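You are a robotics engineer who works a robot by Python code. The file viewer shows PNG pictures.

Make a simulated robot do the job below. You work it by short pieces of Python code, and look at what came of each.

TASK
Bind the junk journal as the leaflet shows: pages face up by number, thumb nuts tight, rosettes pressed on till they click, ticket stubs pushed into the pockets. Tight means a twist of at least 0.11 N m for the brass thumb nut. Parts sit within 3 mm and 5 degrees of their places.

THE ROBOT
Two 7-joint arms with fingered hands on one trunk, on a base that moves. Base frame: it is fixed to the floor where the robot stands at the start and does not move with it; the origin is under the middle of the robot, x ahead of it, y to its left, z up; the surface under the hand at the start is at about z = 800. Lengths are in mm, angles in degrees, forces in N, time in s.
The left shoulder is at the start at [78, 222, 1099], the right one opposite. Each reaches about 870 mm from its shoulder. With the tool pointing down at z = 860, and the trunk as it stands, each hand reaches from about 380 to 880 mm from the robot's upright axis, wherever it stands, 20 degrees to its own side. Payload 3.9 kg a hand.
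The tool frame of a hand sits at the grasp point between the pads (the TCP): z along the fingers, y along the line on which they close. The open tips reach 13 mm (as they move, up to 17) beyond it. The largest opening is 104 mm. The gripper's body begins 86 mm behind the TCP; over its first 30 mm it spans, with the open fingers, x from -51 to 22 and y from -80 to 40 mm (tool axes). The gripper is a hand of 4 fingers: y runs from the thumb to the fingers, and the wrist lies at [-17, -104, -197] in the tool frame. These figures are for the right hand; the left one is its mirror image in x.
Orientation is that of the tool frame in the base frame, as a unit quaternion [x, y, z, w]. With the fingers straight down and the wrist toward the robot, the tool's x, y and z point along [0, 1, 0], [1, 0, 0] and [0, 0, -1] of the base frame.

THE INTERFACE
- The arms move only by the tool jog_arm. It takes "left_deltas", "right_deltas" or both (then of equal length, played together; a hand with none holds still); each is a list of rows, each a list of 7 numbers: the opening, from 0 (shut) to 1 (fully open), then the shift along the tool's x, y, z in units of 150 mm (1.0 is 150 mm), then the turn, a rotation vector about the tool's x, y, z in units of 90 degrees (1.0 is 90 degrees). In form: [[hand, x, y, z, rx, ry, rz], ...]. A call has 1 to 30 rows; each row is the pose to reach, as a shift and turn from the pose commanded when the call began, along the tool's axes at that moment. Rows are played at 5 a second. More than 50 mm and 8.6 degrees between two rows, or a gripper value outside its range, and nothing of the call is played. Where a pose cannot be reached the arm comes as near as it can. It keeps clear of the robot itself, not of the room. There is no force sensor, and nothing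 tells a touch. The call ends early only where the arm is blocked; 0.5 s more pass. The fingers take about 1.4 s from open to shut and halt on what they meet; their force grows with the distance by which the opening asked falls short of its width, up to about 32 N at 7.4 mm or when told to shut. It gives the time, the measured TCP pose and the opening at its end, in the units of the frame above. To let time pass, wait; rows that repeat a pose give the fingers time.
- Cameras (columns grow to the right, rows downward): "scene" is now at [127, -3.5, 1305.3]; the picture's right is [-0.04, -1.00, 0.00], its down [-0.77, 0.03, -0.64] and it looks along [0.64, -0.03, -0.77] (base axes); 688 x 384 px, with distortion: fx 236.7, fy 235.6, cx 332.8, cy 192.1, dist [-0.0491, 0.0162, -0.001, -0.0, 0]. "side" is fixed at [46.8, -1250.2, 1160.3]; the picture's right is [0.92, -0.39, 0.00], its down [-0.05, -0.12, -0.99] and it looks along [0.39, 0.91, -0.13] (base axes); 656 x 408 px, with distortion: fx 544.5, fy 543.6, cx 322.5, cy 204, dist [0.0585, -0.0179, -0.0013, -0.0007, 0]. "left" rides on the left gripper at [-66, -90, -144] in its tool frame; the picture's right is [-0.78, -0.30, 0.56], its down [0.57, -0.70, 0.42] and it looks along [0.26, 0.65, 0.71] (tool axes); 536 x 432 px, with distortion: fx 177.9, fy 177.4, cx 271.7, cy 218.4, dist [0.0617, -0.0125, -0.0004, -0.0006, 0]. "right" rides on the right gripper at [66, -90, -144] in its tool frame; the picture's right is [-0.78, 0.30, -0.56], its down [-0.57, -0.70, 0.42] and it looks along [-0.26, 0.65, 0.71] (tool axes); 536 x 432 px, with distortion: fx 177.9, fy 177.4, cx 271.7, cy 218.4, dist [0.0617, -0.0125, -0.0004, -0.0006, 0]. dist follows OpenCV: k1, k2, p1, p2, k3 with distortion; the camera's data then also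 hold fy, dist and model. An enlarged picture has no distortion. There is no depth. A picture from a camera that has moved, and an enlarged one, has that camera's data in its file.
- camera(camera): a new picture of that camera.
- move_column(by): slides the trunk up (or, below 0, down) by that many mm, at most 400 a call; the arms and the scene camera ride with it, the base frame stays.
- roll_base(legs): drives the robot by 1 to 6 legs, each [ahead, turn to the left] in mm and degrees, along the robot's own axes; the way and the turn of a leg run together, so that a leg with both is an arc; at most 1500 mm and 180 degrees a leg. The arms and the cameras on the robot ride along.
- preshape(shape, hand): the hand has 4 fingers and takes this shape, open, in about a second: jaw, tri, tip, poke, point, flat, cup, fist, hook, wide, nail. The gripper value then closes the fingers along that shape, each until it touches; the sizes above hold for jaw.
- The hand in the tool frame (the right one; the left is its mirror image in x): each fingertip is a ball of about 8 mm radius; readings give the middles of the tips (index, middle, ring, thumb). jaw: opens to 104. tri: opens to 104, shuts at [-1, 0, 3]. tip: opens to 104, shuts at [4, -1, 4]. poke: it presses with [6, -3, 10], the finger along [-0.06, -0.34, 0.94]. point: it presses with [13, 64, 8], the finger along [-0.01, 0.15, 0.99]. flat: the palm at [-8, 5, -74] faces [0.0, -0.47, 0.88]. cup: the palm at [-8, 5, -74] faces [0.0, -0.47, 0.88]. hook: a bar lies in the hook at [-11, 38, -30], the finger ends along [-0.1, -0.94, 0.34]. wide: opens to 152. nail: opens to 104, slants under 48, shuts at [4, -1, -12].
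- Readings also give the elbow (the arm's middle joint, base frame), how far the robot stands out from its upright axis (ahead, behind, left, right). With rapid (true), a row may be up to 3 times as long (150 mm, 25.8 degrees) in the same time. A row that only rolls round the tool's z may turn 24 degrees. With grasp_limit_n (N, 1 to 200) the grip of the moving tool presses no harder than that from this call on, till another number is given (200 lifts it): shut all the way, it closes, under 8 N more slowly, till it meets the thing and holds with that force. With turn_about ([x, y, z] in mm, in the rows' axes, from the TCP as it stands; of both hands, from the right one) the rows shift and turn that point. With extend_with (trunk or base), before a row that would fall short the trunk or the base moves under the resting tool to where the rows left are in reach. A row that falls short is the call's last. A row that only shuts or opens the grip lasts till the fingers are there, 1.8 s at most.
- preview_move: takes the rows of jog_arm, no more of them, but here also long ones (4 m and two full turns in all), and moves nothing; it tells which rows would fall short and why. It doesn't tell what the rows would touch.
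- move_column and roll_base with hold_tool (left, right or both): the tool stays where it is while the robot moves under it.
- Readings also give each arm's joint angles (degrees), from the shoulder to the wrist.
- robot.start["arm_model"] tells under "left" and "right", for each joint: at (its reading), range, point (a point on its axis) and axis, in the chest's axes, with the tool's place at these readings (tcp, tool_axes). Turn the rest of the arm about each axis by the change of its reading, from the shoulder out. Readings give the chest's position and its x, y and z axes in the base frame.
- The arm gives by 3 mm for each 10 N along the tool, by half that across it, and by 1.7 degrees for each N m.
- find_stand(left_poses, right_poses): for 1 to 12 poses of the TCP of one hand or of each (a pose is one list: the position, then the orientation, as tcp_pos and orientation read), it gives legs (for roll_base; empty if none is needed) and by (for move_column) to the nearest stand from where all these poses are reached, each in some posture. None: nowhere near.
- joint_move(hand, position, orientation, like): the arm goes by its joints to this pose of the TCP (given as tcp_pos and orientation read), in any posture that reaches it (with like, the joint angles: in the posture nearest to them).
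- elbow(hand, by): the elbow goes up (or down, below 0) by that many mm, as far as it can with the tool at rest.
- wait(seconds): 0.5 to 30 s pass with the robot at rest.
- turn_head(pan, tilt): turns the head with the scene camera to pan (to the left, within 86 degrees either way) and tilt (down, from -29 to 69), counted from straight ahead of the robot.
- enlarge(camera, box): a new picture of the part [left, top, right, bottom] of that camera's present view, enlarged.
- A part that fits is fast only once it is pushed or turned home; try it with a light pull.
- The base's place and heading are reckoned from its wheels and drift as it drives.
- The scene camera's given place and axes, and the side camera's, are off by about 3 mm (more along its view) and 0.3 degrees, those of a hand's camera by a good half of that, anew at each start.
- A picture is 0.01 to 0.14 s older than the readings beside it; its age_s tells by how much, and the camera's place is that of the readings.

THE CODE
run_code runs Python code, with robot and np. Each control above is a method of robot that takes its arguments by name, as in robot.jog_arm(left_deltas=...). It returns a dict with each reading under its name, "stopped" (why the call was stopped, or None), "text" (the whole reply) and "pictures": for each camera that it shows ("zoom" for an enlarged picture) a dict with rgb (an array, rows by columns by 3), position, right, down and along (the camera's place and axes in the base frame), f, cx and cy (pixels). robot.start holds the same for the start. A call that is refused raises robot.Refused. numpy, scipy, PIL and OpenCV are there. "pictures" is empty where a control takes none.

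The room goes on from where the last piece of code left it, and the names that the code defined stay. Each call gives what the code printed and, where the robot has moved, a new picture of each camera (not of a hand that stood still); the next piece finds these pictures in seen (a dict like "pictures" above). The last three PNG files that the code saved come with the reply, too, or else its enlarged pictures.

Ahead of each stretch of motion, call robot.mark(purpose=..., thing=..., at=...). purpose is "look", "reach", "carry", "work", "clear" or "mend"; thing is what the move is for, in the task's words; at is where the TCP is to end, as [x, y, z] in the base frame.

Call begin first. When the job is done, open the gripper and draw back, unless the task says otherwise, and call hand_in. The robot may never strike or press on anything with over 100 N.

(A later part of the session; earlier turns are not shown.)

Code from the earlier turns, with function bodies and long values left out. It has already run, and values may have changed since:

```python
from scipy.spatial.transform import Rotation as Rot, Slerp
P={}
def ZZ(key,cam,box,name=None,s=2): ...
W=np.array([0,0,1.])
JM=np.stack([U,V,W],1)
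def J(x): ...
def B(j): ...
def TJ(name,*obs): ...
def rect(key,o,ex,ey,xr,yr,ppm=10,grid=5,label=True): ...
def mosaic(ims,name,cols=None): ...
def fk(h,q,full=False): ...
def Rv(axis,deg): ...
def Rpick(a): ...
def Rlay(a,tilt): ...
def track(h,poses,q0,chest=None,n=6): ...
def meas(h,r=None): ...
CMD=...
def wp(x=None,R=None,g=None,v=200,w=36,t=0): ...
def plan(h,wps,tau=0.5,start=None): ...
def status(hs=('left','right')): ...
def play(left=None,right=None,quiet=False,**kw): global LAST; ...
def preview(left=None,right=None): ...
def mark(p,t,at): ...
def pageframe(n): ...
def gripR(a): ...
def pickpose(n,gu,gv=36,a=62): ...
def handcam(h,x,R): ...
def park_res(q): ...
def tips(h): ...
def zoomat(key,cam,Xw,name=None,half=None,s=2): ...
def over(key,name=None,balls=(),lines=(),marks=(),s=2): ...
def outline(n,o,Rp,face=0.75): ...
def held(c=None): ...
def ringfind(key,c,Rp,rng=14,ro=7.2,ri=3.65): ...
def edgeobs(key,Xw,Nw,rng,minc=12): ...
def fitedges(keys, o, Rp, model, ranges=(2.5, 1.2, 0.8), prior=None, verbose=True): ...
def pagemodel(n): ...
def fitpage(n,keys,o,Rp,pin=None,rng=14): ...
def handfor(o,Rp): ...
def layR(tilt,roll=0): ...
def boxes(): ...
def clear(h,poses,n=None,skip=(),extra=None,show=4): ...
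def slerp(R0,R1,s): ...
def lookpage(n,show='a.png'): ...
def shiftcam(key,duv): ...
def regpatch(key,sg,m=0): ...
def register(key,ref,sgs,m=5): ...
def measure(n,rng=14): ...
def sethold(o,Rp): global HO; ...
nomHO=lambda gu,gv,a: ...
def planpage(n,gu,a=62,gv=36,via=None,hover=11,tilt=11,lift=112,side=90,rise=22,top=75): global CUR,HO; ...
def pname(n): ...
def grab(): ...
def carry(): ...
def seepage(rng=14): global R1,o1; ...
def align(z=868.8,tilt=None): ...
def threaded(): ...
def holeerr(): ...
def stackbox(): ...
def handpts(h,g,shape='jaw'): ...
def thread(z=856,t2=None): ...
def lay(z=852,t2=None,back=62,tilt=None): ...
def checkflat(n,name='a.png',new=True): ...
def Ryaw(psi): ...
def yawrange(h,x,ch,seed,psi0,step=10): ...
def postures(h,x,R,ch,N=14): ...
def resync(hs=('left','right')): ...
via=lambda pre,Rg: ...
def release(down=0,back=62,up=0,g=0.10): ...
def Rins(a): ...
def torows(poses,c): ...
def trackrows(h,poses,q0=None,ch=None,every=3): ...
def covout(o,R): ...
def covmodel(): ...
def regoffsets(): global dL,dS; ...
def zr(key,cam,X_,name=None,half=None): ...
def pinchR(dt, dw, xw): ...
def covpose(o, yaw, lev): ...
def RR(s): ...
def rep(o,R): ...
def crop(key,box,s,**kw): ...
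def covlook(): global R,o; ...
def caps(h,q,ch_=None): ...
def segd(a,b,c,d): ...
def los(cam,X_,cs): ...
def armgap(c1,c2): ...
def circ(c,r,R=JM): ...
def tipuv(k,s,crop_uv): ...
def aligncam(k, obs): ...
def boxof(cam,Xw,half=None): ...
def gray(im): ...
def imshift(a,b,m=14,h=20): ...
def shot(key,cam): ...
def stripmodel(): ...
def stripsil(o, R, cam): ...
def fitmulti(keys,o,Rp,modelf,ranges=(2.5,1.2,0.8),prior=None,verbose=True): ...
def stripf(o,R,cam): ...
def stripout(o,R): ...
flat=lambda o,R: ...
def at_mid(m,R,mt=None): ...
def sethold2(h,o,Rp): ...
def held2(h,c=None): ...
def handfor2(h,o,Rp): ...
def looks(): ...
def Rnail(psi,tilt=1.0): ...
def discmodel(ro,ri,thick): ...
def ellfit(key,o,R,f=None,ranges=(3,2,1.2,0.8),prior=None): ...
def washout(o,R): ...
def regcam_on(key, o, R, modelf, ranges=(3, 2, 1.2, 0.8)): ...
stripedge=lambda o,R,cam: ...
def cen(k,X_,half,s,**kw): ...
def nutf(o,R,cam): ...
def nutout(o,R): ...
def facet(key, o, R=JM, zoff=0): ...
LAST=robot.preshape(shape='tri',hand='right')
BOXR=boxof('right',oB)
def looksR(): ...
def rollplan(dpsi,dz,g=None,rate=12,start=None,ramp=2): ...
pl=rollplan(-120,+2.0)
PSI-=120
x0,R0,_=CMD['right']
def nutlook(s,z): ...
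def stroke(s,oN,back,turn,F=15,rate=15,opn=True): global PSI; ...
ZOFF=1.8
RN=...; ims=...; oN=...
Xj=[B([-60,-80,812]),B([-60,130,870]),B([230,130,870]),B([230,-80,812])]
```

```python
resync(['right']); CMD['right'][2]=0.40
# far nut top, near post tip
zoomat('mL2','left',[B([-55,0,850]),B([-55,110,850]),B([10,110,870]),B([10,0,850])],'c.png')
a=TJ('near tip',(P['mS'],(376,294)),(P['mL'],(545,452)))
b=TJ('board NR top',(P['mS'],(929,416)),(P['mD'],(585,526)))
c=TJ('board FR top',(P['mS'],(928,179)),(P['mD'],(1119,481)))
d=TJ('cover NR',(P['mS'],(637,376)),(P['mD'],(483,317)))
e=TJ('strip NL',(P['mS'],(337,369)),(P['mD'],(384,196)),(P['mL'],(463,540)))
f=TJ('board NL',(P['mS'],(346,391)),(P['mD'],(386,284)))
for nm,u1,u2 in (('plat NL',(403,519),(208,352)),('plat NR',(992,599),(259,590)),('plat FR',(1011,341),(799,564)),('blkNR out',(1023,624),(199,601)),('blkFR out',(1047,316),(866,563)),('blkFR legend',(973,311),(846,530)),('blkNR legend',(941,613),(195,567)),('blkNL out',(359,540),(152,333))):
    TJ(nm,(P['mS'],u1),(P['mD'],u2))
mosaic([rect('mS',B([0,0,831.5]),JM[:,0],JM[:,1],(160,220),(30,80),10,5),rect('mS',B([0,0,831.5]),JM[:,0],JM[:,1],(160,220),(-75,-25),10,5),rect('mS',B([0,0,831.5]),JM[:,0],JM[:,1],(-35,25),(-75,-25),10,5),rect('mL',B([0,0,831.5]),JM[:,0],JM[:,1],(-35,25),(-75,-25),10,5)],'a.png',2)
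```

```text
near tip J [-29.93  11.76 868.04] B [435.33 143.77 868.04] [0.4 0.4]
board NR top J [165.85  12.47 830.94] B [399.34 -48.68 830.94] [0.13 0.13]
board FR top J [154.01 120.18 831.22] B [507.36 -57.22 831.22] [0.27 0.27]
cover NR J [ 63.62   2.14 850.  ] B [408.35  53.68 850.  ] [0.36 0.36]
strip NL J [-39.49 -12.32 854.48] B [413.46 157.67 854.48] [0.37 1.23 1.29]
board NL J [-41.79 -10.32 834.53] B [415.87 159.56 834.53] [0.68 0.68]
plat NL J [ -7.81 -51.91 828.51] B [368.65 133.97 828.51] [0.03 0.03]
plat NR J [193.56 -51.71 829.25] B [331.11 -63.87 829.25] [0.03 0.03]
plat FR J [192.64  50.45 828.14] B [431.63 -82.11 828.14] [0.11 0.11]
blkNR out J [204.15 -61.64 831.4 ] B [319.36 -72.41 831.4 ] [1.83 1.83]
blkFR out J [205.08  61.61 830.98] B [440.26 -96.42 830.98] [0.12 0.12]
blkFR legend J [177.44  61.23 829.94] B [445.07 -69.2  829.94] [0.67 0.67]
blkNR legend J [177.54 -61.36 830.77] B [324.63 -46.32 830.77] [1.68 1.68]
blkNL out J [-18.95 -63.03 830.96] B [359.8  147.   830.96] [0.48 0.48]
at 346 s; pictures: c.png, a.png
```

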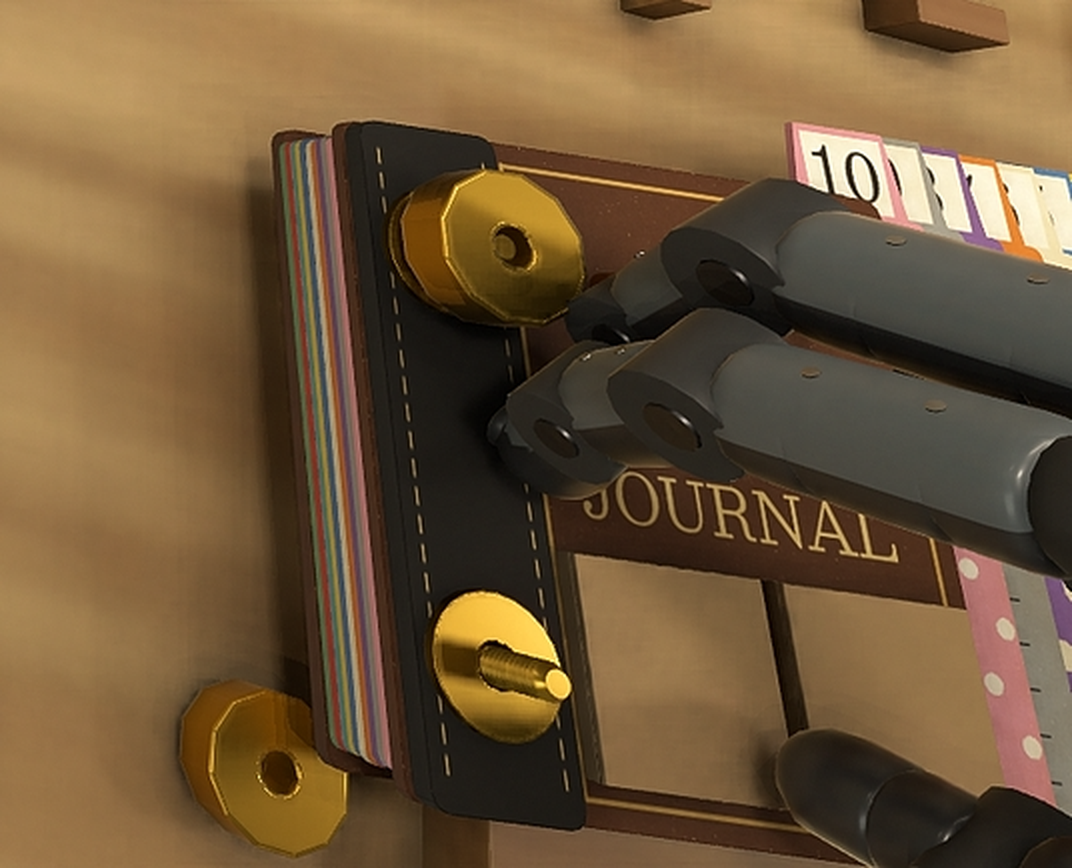

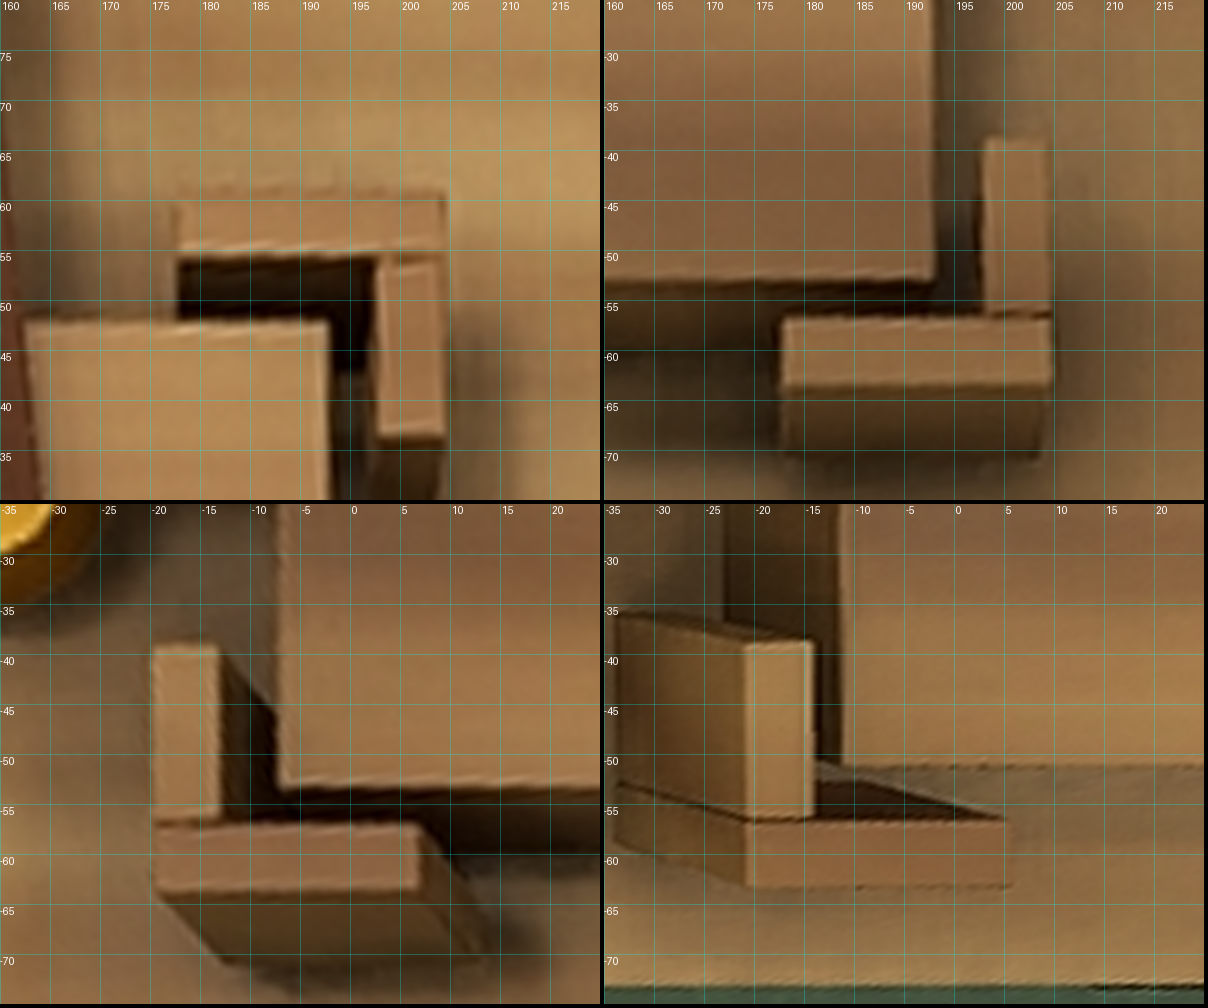

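```python
def play(left=None,right=None,quiet=False,check=True,**kw):
    global LAST
    ps={h:p for h,p in (('left',left),('right',right)) if p}
    n=max(len(p) for p in ps.values())
    for h in ps: ps[h]=list(ps[h])+[ps[h][-1]]*(n-len(ps[h]))
    nc=-(-n//30); cuts=np.linspace(0,n,nc+1).round().astype(int)
    for a,b in zip(cuts[:-1],cuts[1:]):
        rows={h+'_deltas':torows(p[a:b],CMD[h]) for h,p in ps.items()}
        if check and b-a>1:
            t=robot.preview_move(**rows)['text']
            if 'every row is in reach' not in t: print('!! preview:',t); raise RuntimeError('not played')
        r=robot.jog_arm(**rows,**kw); LAST=r
        for h,p in ps.items(): CMD[h]=list(p[b-1])
        bad=r['stopped'] or 'short' in r['text'] or any(np.linalg.norm(meas(h)[0]-CMD[h][0])>9 or np.degrees(Rot.from_matrix(meas(h)[1]@CMD[h][1].T).magnitude())>2.5 for h in ps)
        if bad:
            print('!!',r['text']); status(ps); raise RuntimeError('stopped')
    if not quiet: status(ps)
    return r
RJ0=Rv(JM[:,1],0.9)@Rv(W,6.26)@JM; oJ0=B([-33.0,45.2,851.0])
o1,R1=fitmulti(['mS','mD','mL2'],oJ0,RJ0,lambda o,R,c: tuple(a[40:] for a in covmodel()),ranges=(2.5,1.5,0.8)); rep(o1,R1)
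oJ,RJ=o1,R1
on=oJ+RJ@np.array([0,33,18.5]); a=facet('mL2',on)[0]
on,Rn=fitmulti(['mL2','mD'],on,Rv(W,a)@JM,nutf,ranges=(2,1.2,0.6),prior=lambda o_,R_: (R_[:,2]-RJ[:,2])*200); print('nut in cover frame',(on-oJ)@RJ)
mosaic([over(k,s=1,lines=covout(oJ,RJ)+nutout(on,Rn)) for k in ('mS','mD','mL2')],'a.png',2)
x0,R0,_=CMD['right']; psi0=np.degrees(np.arctan2(R0[1,1],R0[0,1])); print(psi0)
xt=oJ+RJ@np.array([42,0,0]); xt[2]=915
pl=plan('right',[wp(x0+[0,0,45],v=70),wp((x0+xt)/2+[0,0,28],Ryaw(psi0+73),w=40),wp(xt,Ryaw(175.5),w=40)],0.5)
r=preview(right=pl); trackrows('right',pl)
```

```text
fit [('mS', 84, 0.12), ('mD', 90, 0.04), ('mL2', 88, 0.08)]
o [-33.71  44.46 851.26] rot [-0.3   0.98  7.01] holeN [-29.68  11.7  851.4 ] holeF [-37.74  77.21 851.12]
 fit [('mL2', 58, 0.11), ('mD', 17, 0.06)]
nut in cover frame [-0.53 32.88 19.03]
28.505108994937764
25 rows: every row is in reach
right fingertips at the last pose, as now bent (base frame): [[437.0, 92.0, 911.0], [439.0, 112.0, 911.0], [475.0, 128.0, 969.0], [496.0, 97.0, 912.0]]
0 [ 148.   17. -140.  121.   27.  -15.  155.] 0.0 [ 266. -118. 1352.]
3 [ 140.   30. -128.  126.   53.  -28.  120.] 0.0 [ 327.  -78. 1345.]
6 [ 127.   42. -119.  126.   56.  -28.   88.] 0.0 [ 390.  -32. 1304.]
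9 [ 127.   43. -118.  123.   86.  -15.   40.] 0.0 [ 397.  -31. 1304.]
12 [102.  47. -90. 113. 113. -38. -15.] 0.0 [ 433.   13. 1211.]
15 [ 88.  40. -73. 101. 120. -61. -44.] 0.0 [ 418.   29. 1143.]
18 [ 83.  30. -65.  88. 121. -81. -66.] 0.0 [ 377.   31. 1107.]
21 [ 85.  21. -63.  76. 122. -98. -87.] 0.0 [ 330.   25. 1104.]
24 [  89.   17.  -66.   70.  124. -104.  -99.] 0.0 [ 306.   19. 1116.]
at 346 s; pictures: scene, side, a.png
```

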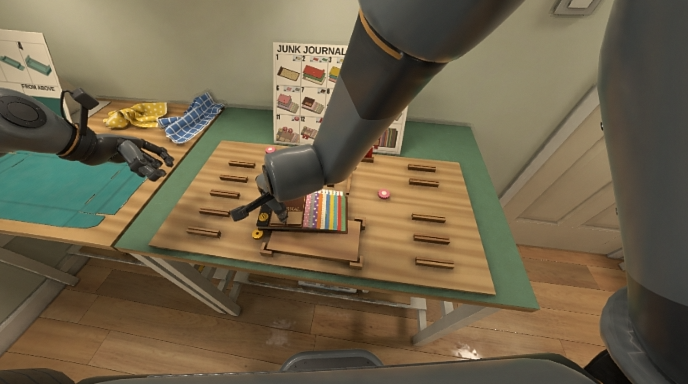

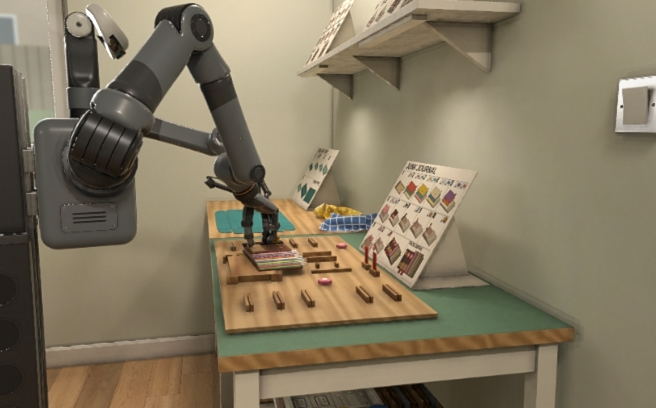

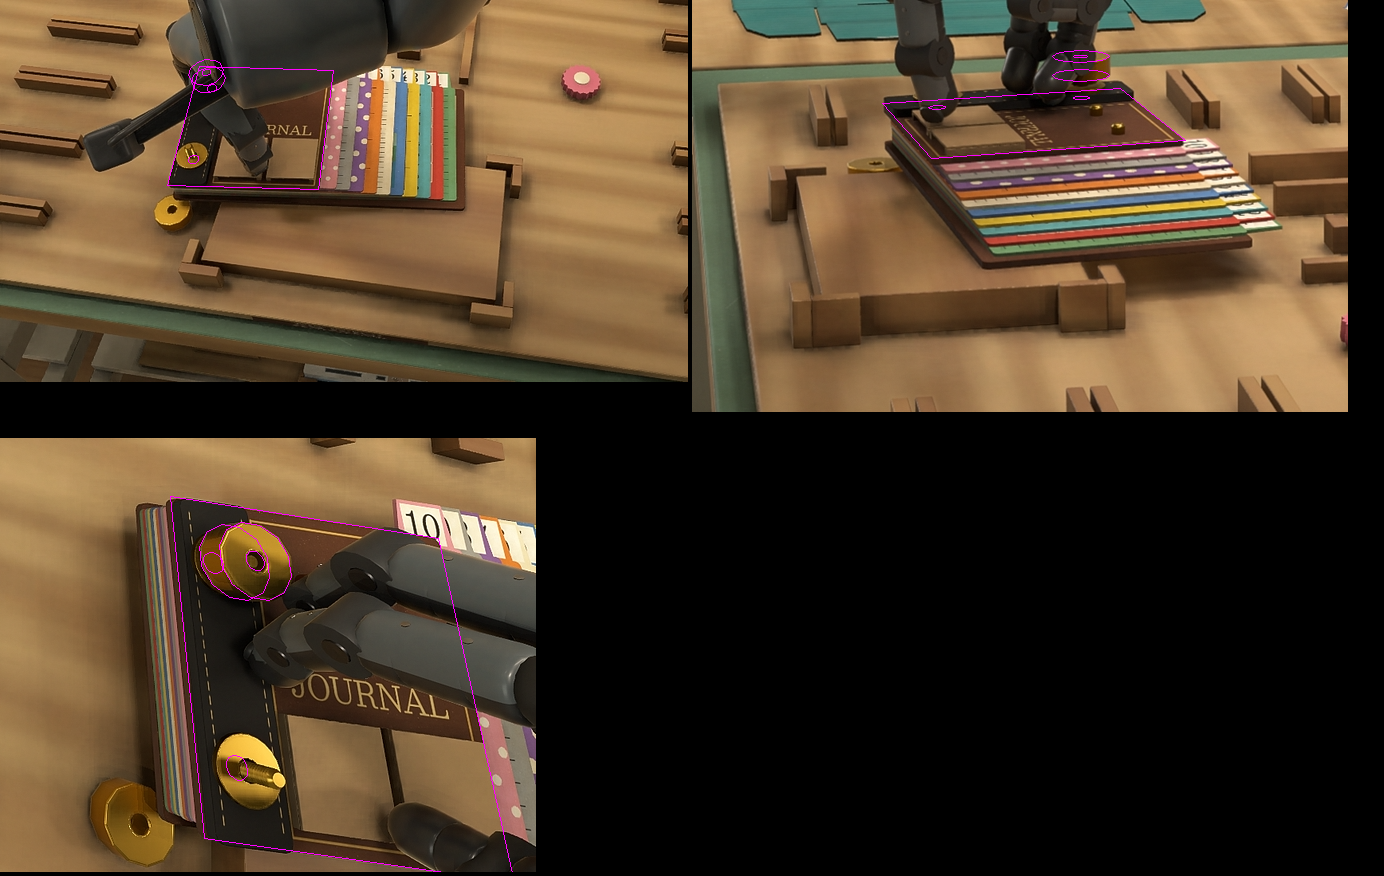

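```python
mark('mend','journal',xt-[0,0,72])
play(right=pl,grasp_limit_n=20)
LAST=robot.preshape(shape='wide',hand='right'); CMD['right'][2]=1.0; print(LAST['right_fingertips'],LAST['right_finger_gap']); status(['right'])
Xj=[B([-60,-80,812]),B([-60,130,930]),B([200,130,870]),B([200,-80,812])]
zr('mS','scene',Xj); zoomat('mD','side',Xj); zoomat('mL','left',[B([-70,-50,812]),B([-70,130,812]),B([60,130,920]),B([60,-50,920])])
o1,R1=fitmulti(['mS','mD','mL'],oJ,RJ,lambda o,R,c: tuple(a[40:] for a in covmodel()),ranges=(2.5,1.5,0.8)); rep(o1,R1)
over('mS','a.png',lines=covout(oJ,RJ)); over('mD','b.png',lines=covout(oJ,RJ)); over('mL','c.png',lines=covout(oJ,RJ))
```

```text
right J [  8.24  49.55 914.1 ] err [ 0.27 -0.03 -0.9 ] rot [ 0.09 -0.07  0.04] gap 42.0 q [ 108.   16. -113.   55.  -22.   93.   48.]
t 351.1 chest [0.5, 0.3, 1097.0] stopped None
[[14.6, 81.7, -13.9], [-10.5, 79.3, -9.9], [-37.0, 78.9, -12.9], [0.6, -76.1, -6.1]] 141.2
right J [  8.08  49.32 914.2 ] err [ 0.11 -0.26 -0.8 ] rot [ 0.09 -0.07  0.04] gap 141.2 q [ 108.   16. -113.   55.  -22.   93.   48.]
t 352.0 chest [0.4, 0.4, 1097.0] stopped None
 fit [('mS', 100, 0.1), ('mD', 91, 0.05), ('mL', 112, 0.1)]
o [-33.84  44.7  851.11] rot [-0.46  0.97  6.97] holeN [-29.84  11.95 851.34] holeF [-37.85  77.46 850.88]
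at 352 s; pictures: scene, right, side, a.png, b.png, c.png
```

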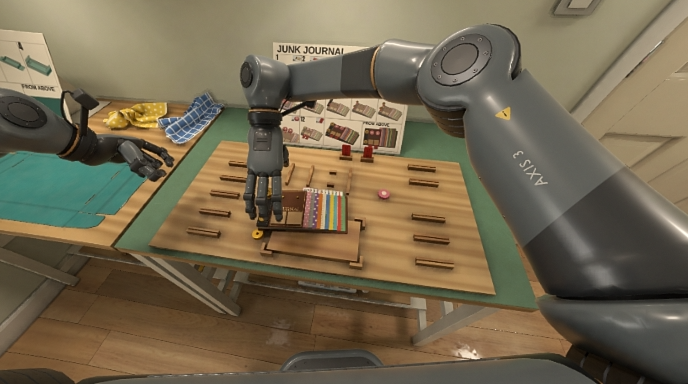

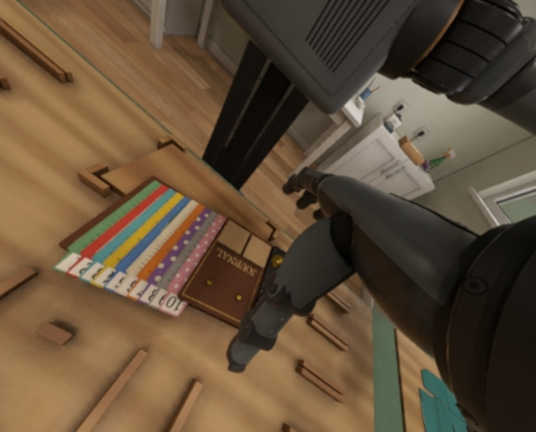

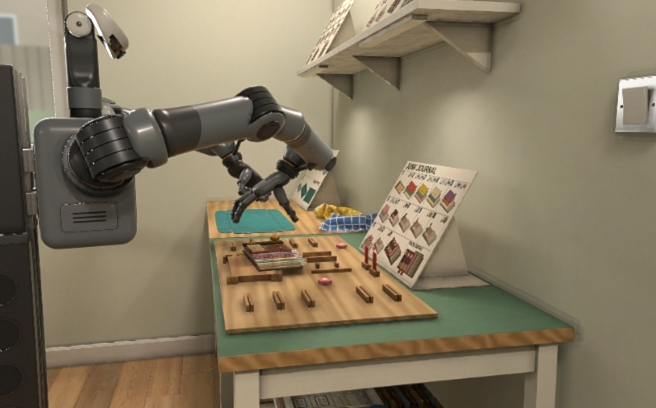

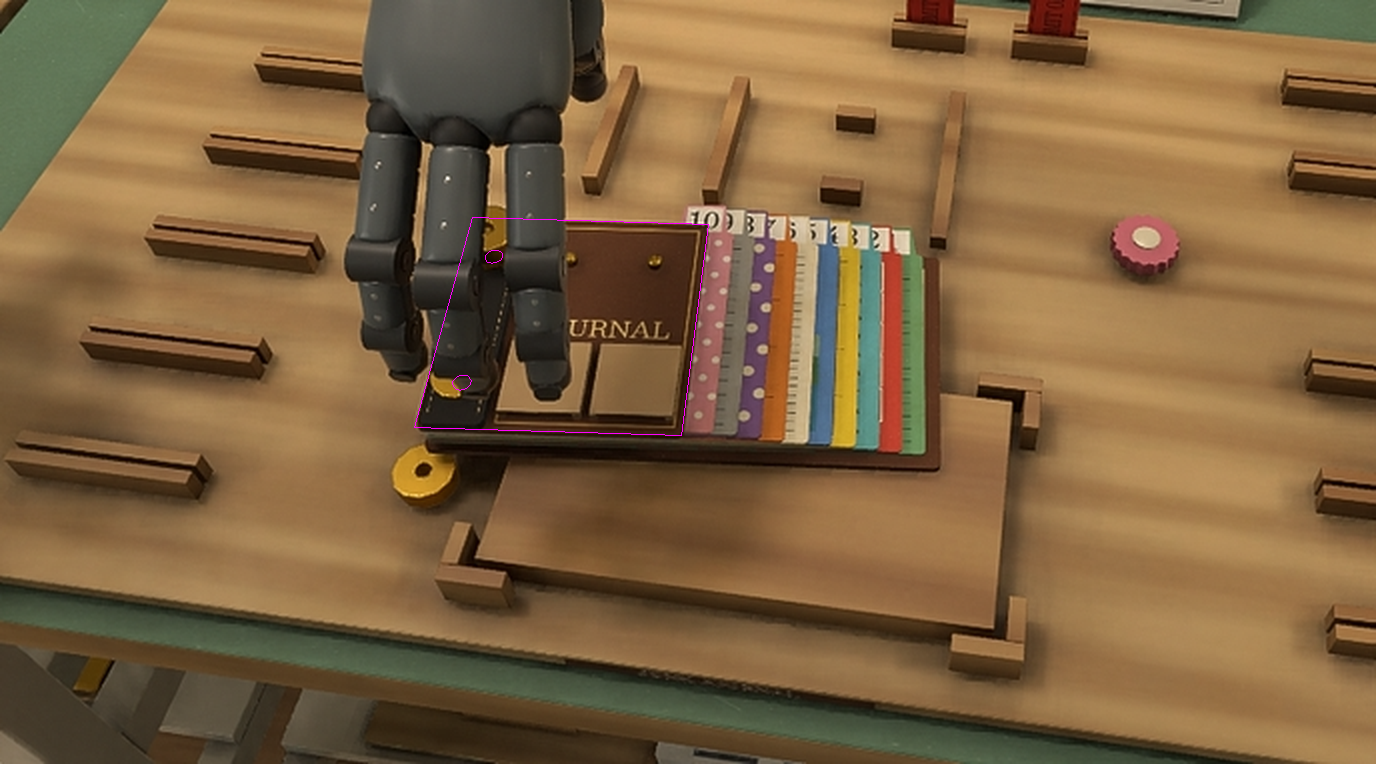

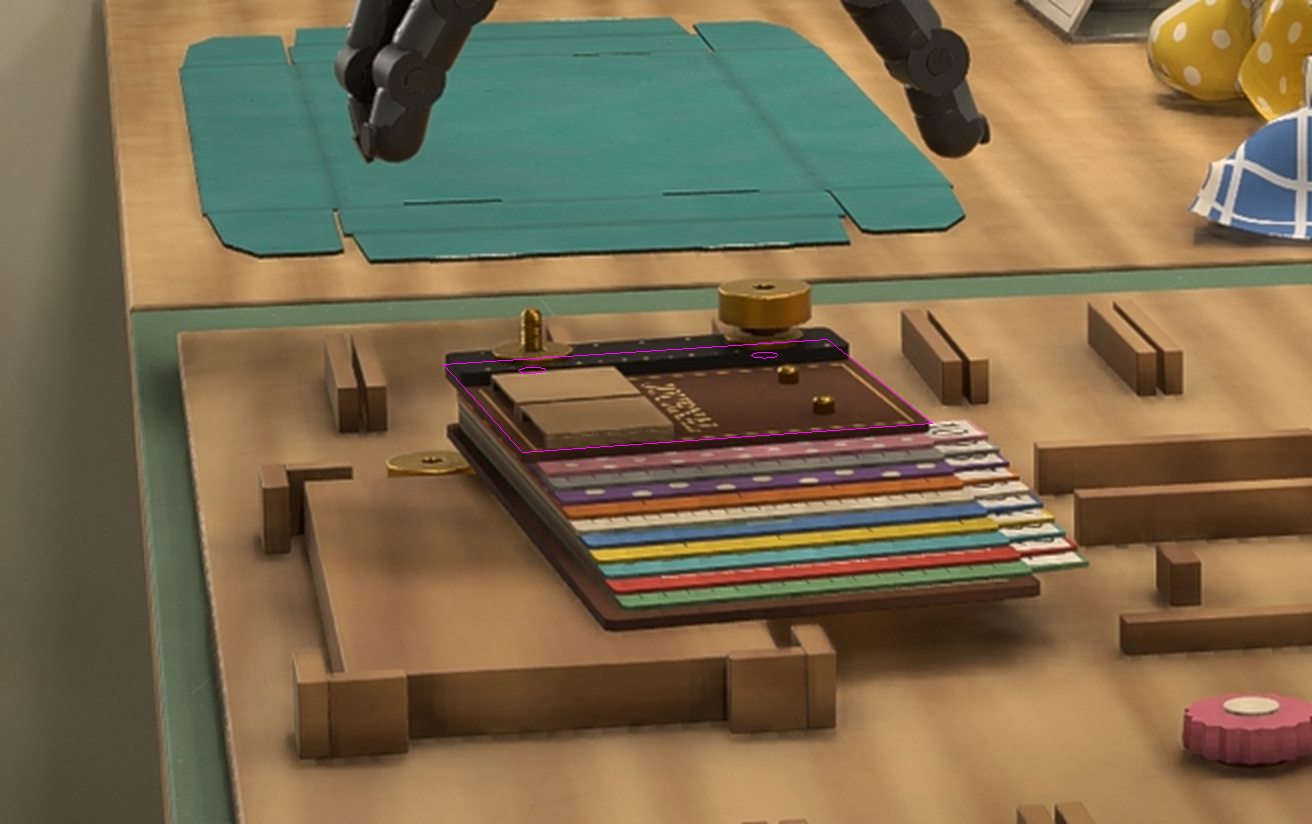

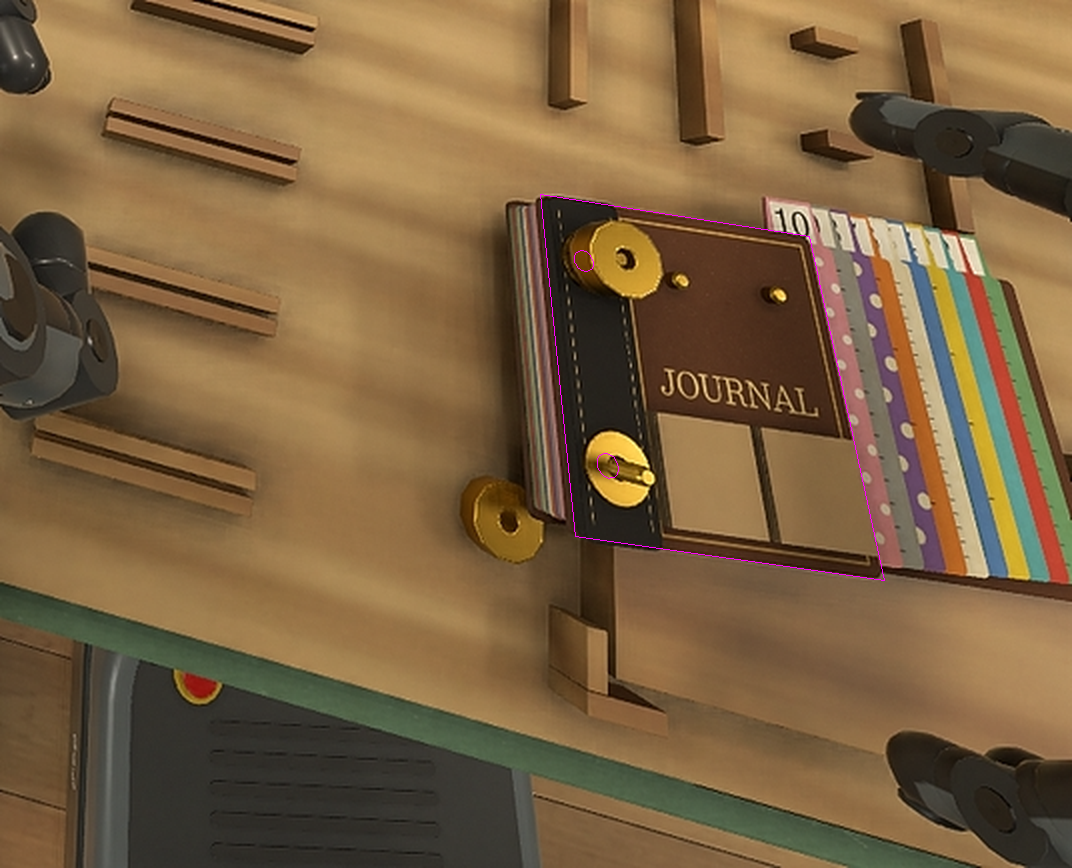

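```python
oJ,RJ=o1,R1
Rg=RJ@np.array([[1,0,0],[0,-1,0],[0,0,-1.]]); xg=oJ+RJ@np.array([50,-1.5,0]); xg[2]=843.5
play(right=plan('right',[wp(xg+[0,0,35],Rg,0.80,v=60),wp(xg+[0,0,12],v=50)],0.4))
print(LAST['right_fingertips'],LAST['right_finger_gap']); tp=tips('right'); print((tp-oJ)@RJ)
zoomat('mD','side',[B([0,-40,825]),B([0,135,900])]); zoomat('mL','left',[B([-70,-50,812]),B([-70,130,812]),B([60,130,880]),B([60,-50,880])])
bl=[(t,7) for t in tp]
over('mD','b.png',lines=covout(oJ,RJ),balls=bl); over('mL','c.png',lines=covout(oJ,RJ),balls=bl)
```

```text
right J [ 17.24  49.84 855.3 ] err [ 1.28  0.56 -0.2 ] rot [-0.02 -0.13 -0.3 ] gap 122.6 q [ 103.   15. -116.   56.  -22.   88.   44.]
t 354.4 chest [-0.1, 1.3, 1097.2] stopped None
[[13.0, 68.2, -2.4], [-11.6, 67.9, -0.8], [-36.1, 69.1, -4.6], [0.3, -69.5, -3.4]] 122.6
[[ 63.88 -69.4    7.54]
 [ 39.29 -68.97   5.89]
 [ 14.77 -70.03   9.63]
 [ 51.91  68.37   8.44]]
at 354 s; pictures: scene, right, side, b.png, c.png
```

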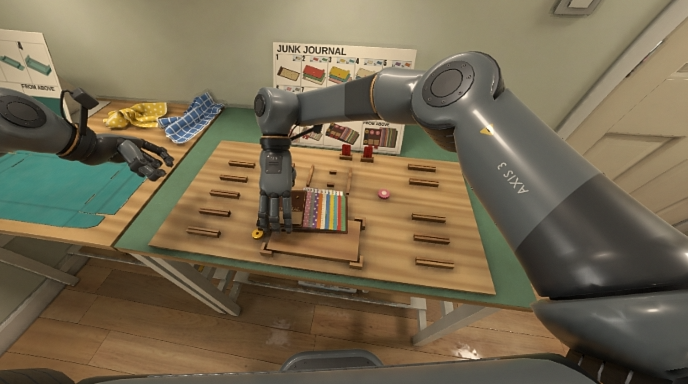

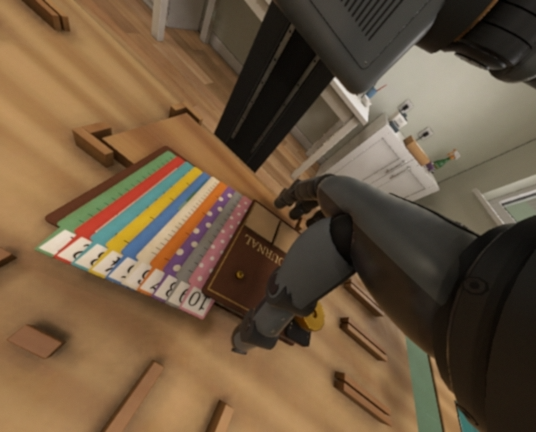

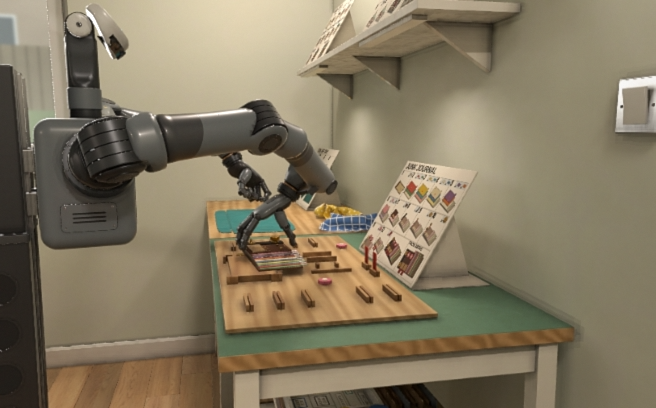

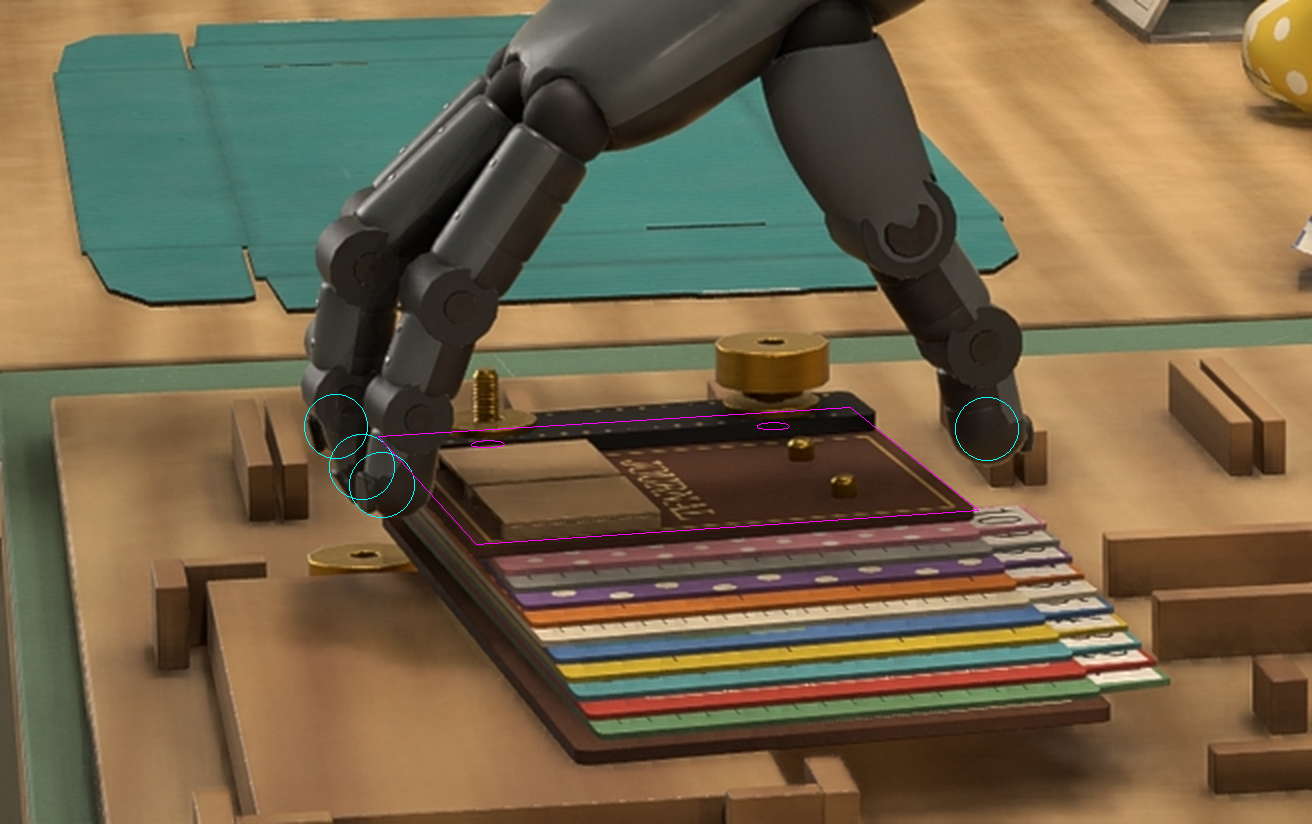

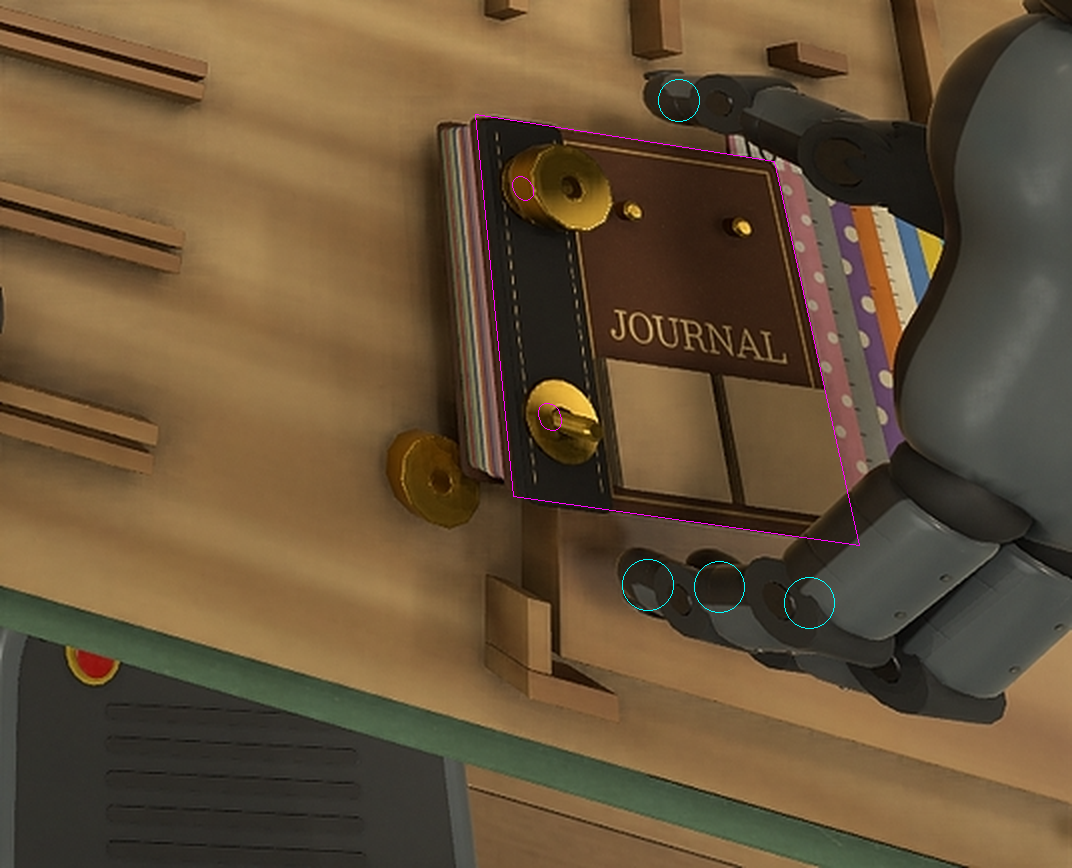

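```python
x0,R0,_=CMD['right']; xg=x0+[0,0,-12.8]
play(right=plan('right',[wp(xg,v=35)],0.3),quiet=True)
play(right=[(xg,R0,0.74),(xg,R0,0.70),(xg,R0,0.0),(xg,R0,0.0)],grasp_limit_n=18)
print(LAST['right_fingertips'],LAST['right_finger_gap']); tp=tips('right'); print((tp-oJ)@RJ)
covp=lambda o,R,c: tuple(a[40:] for a in covmodel())
def jlook(o,R):
    zr('mS','scene',[B([-50,-75,825]),B([-50,125,860]),B([210,125,840]),B([210,-75,825])]); zoomat('mD','side',[B([-20,-65,825]),B([0,100,885]),B([200,100,825]),B([200,-65,825])]); zoomat('mL','left',[B([-60,-65,825]),B([-60,100,825]),B([50,100,870]),B([50,-65,860])])
    o1,R1=fitmulti(['mS','mD','mL'],o,R,covp,ranges=(2.5,1.5,0.8)); rep(o1,R1); return o1,R1
o1,R1=jlook(oJ,RJ)
over('mD','b.png',lines=covout(o1,R1)); over('mL','c.png',lines=covout(o1,R1))
```

```text
right J [ 17.    49.49 844.9 ] err [1.04 0.21 2.2 ] rot [ 0.08 -0.19 -0.14] gap 103.2 q [ 102.   14. -117.   55.  -23.   88.   44.]
t 357.3 chest [-0.4, 0.6, 1097.4] stopped None
[[13.4, 61.0, 2.2], [-10.7, 56.7, 3.8], [-35.1, 58.0, -1.1], [-1.0, -66.5, -0.2]] 103.2
[[ 64.41 -62.41  -7.54]
 [ 40.32 -58.05  -9.22]
 [ 15.9  -59.29  -4.41]
 [ 50.32  65.13  -5.07]]
 fit [('mS', 42, 0.11), ('mD', 36, 0.06), ('mL', 49, 0.17)]
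o [-32.81  45.88 852.09] rot [-0.11  1.34  6.19] holeN [-29.25  13.07 852.11] holeF [-36.36  78.69 852.07]
at 357 s; pictures: scene, right, side, b.png, c.png
```

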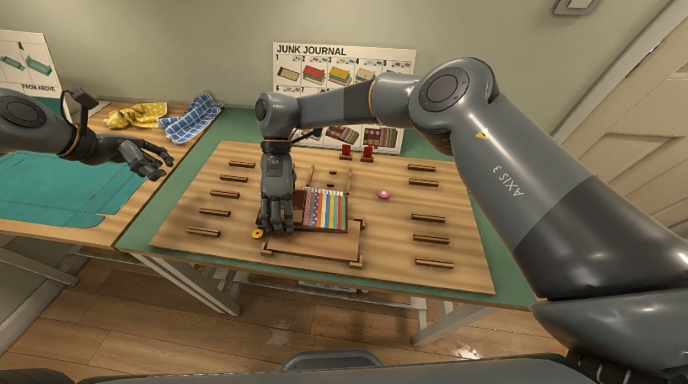

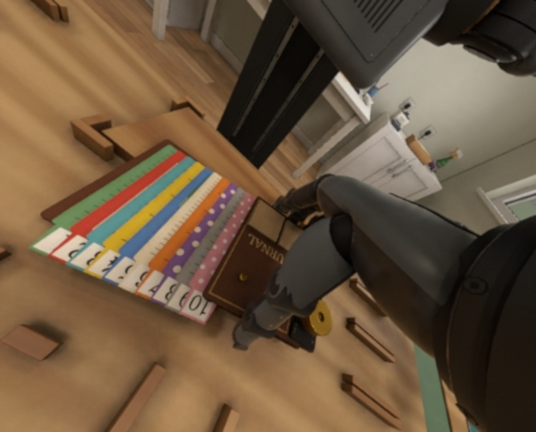

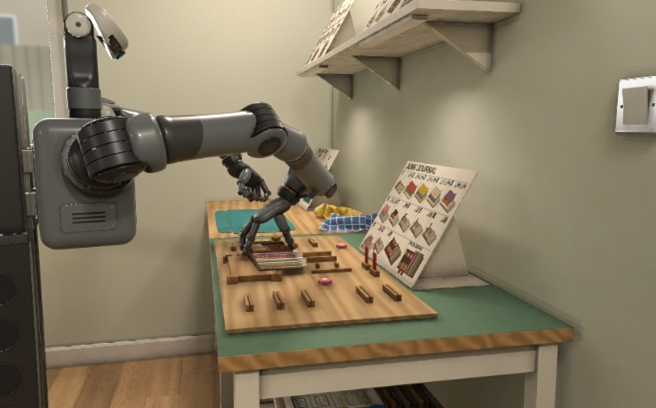

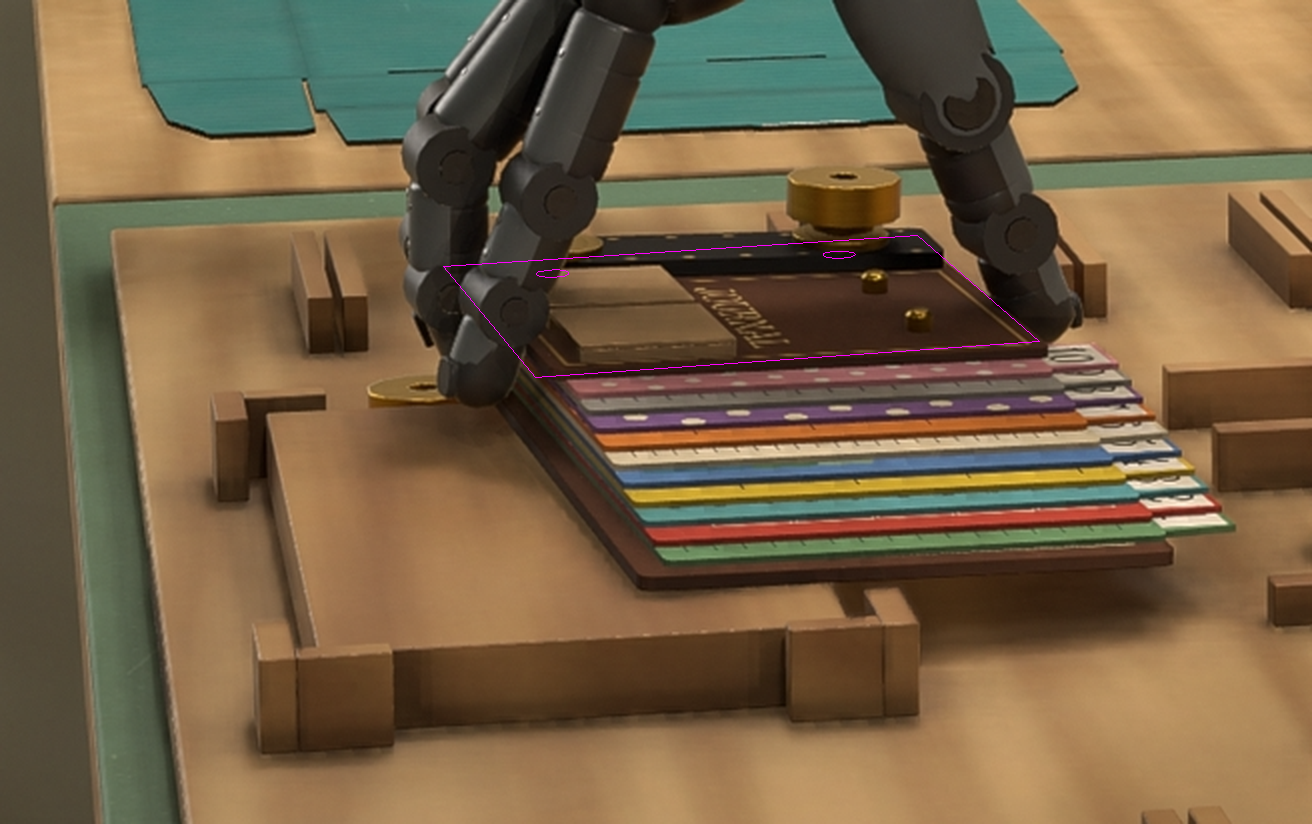

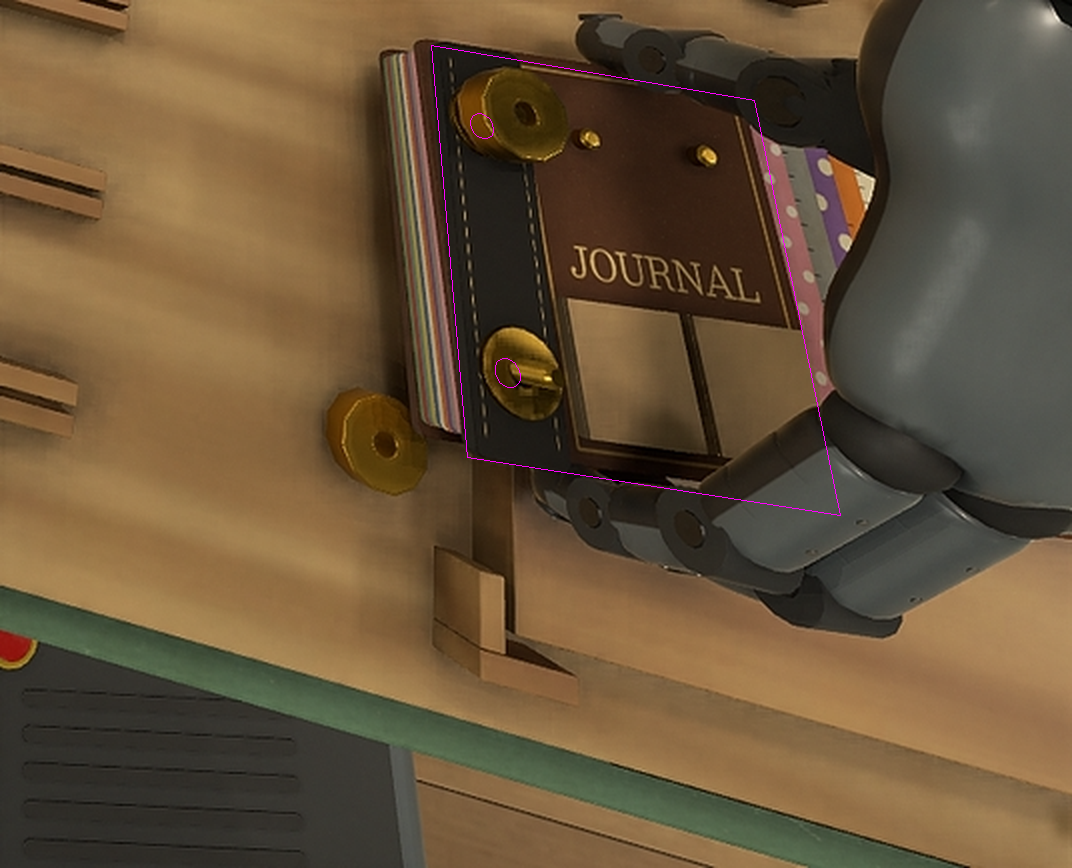

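```python
x0,R0,_=CMD['right']
play(right=plan('right',[wp(x0+[0,0,7]+JM@np.array([0,-2,0]),v=14),wp(x0+[0,0,7]+JM@np.array([0,-15,0]),v=18)],0.3))
print(LAST['right_fingertips'],LAST['right_finger_gap'])
o1,R1=jlook(oJ+JM@np.array([0,-13,4.5]),RJ)
over('mS','a.png',lines=covout(o1,R1)); over('mD','b.png',lines=covout(o1,R1)); over('mL','c.png',lines=covout(o1,R1))
```

```text
right J [ 15.63  35.89 856.5 ] err [-0.34  1.61  6.8 ] rot [ 1.26  0.08 -0.15] gap 23.8 q [ 104.   16. -116.   60.  -24.   85.   46.]
t 363.2 chest [-0.1, 0.8, 1097.4] stopped None
[[7.2, 7.2, 5.0], [-10.8, 11.5, 3.4], [-30.2, 3.3, -0.2], [1.0, -39.0, 2.0]] 23.8
 fit [('mS', 19, 0.11), ('mD', 16, 0.11), ('mL', 32, 0.12)]
o [-33.7   33.01 855.97] rot [-0.57  1.22  5.66] holeN [-30.44   0.17 856.26] holeF [-36.96  65.85 855.67]
at 363 s; pictures: scene, right, side, a.png, b.png, c.png
```

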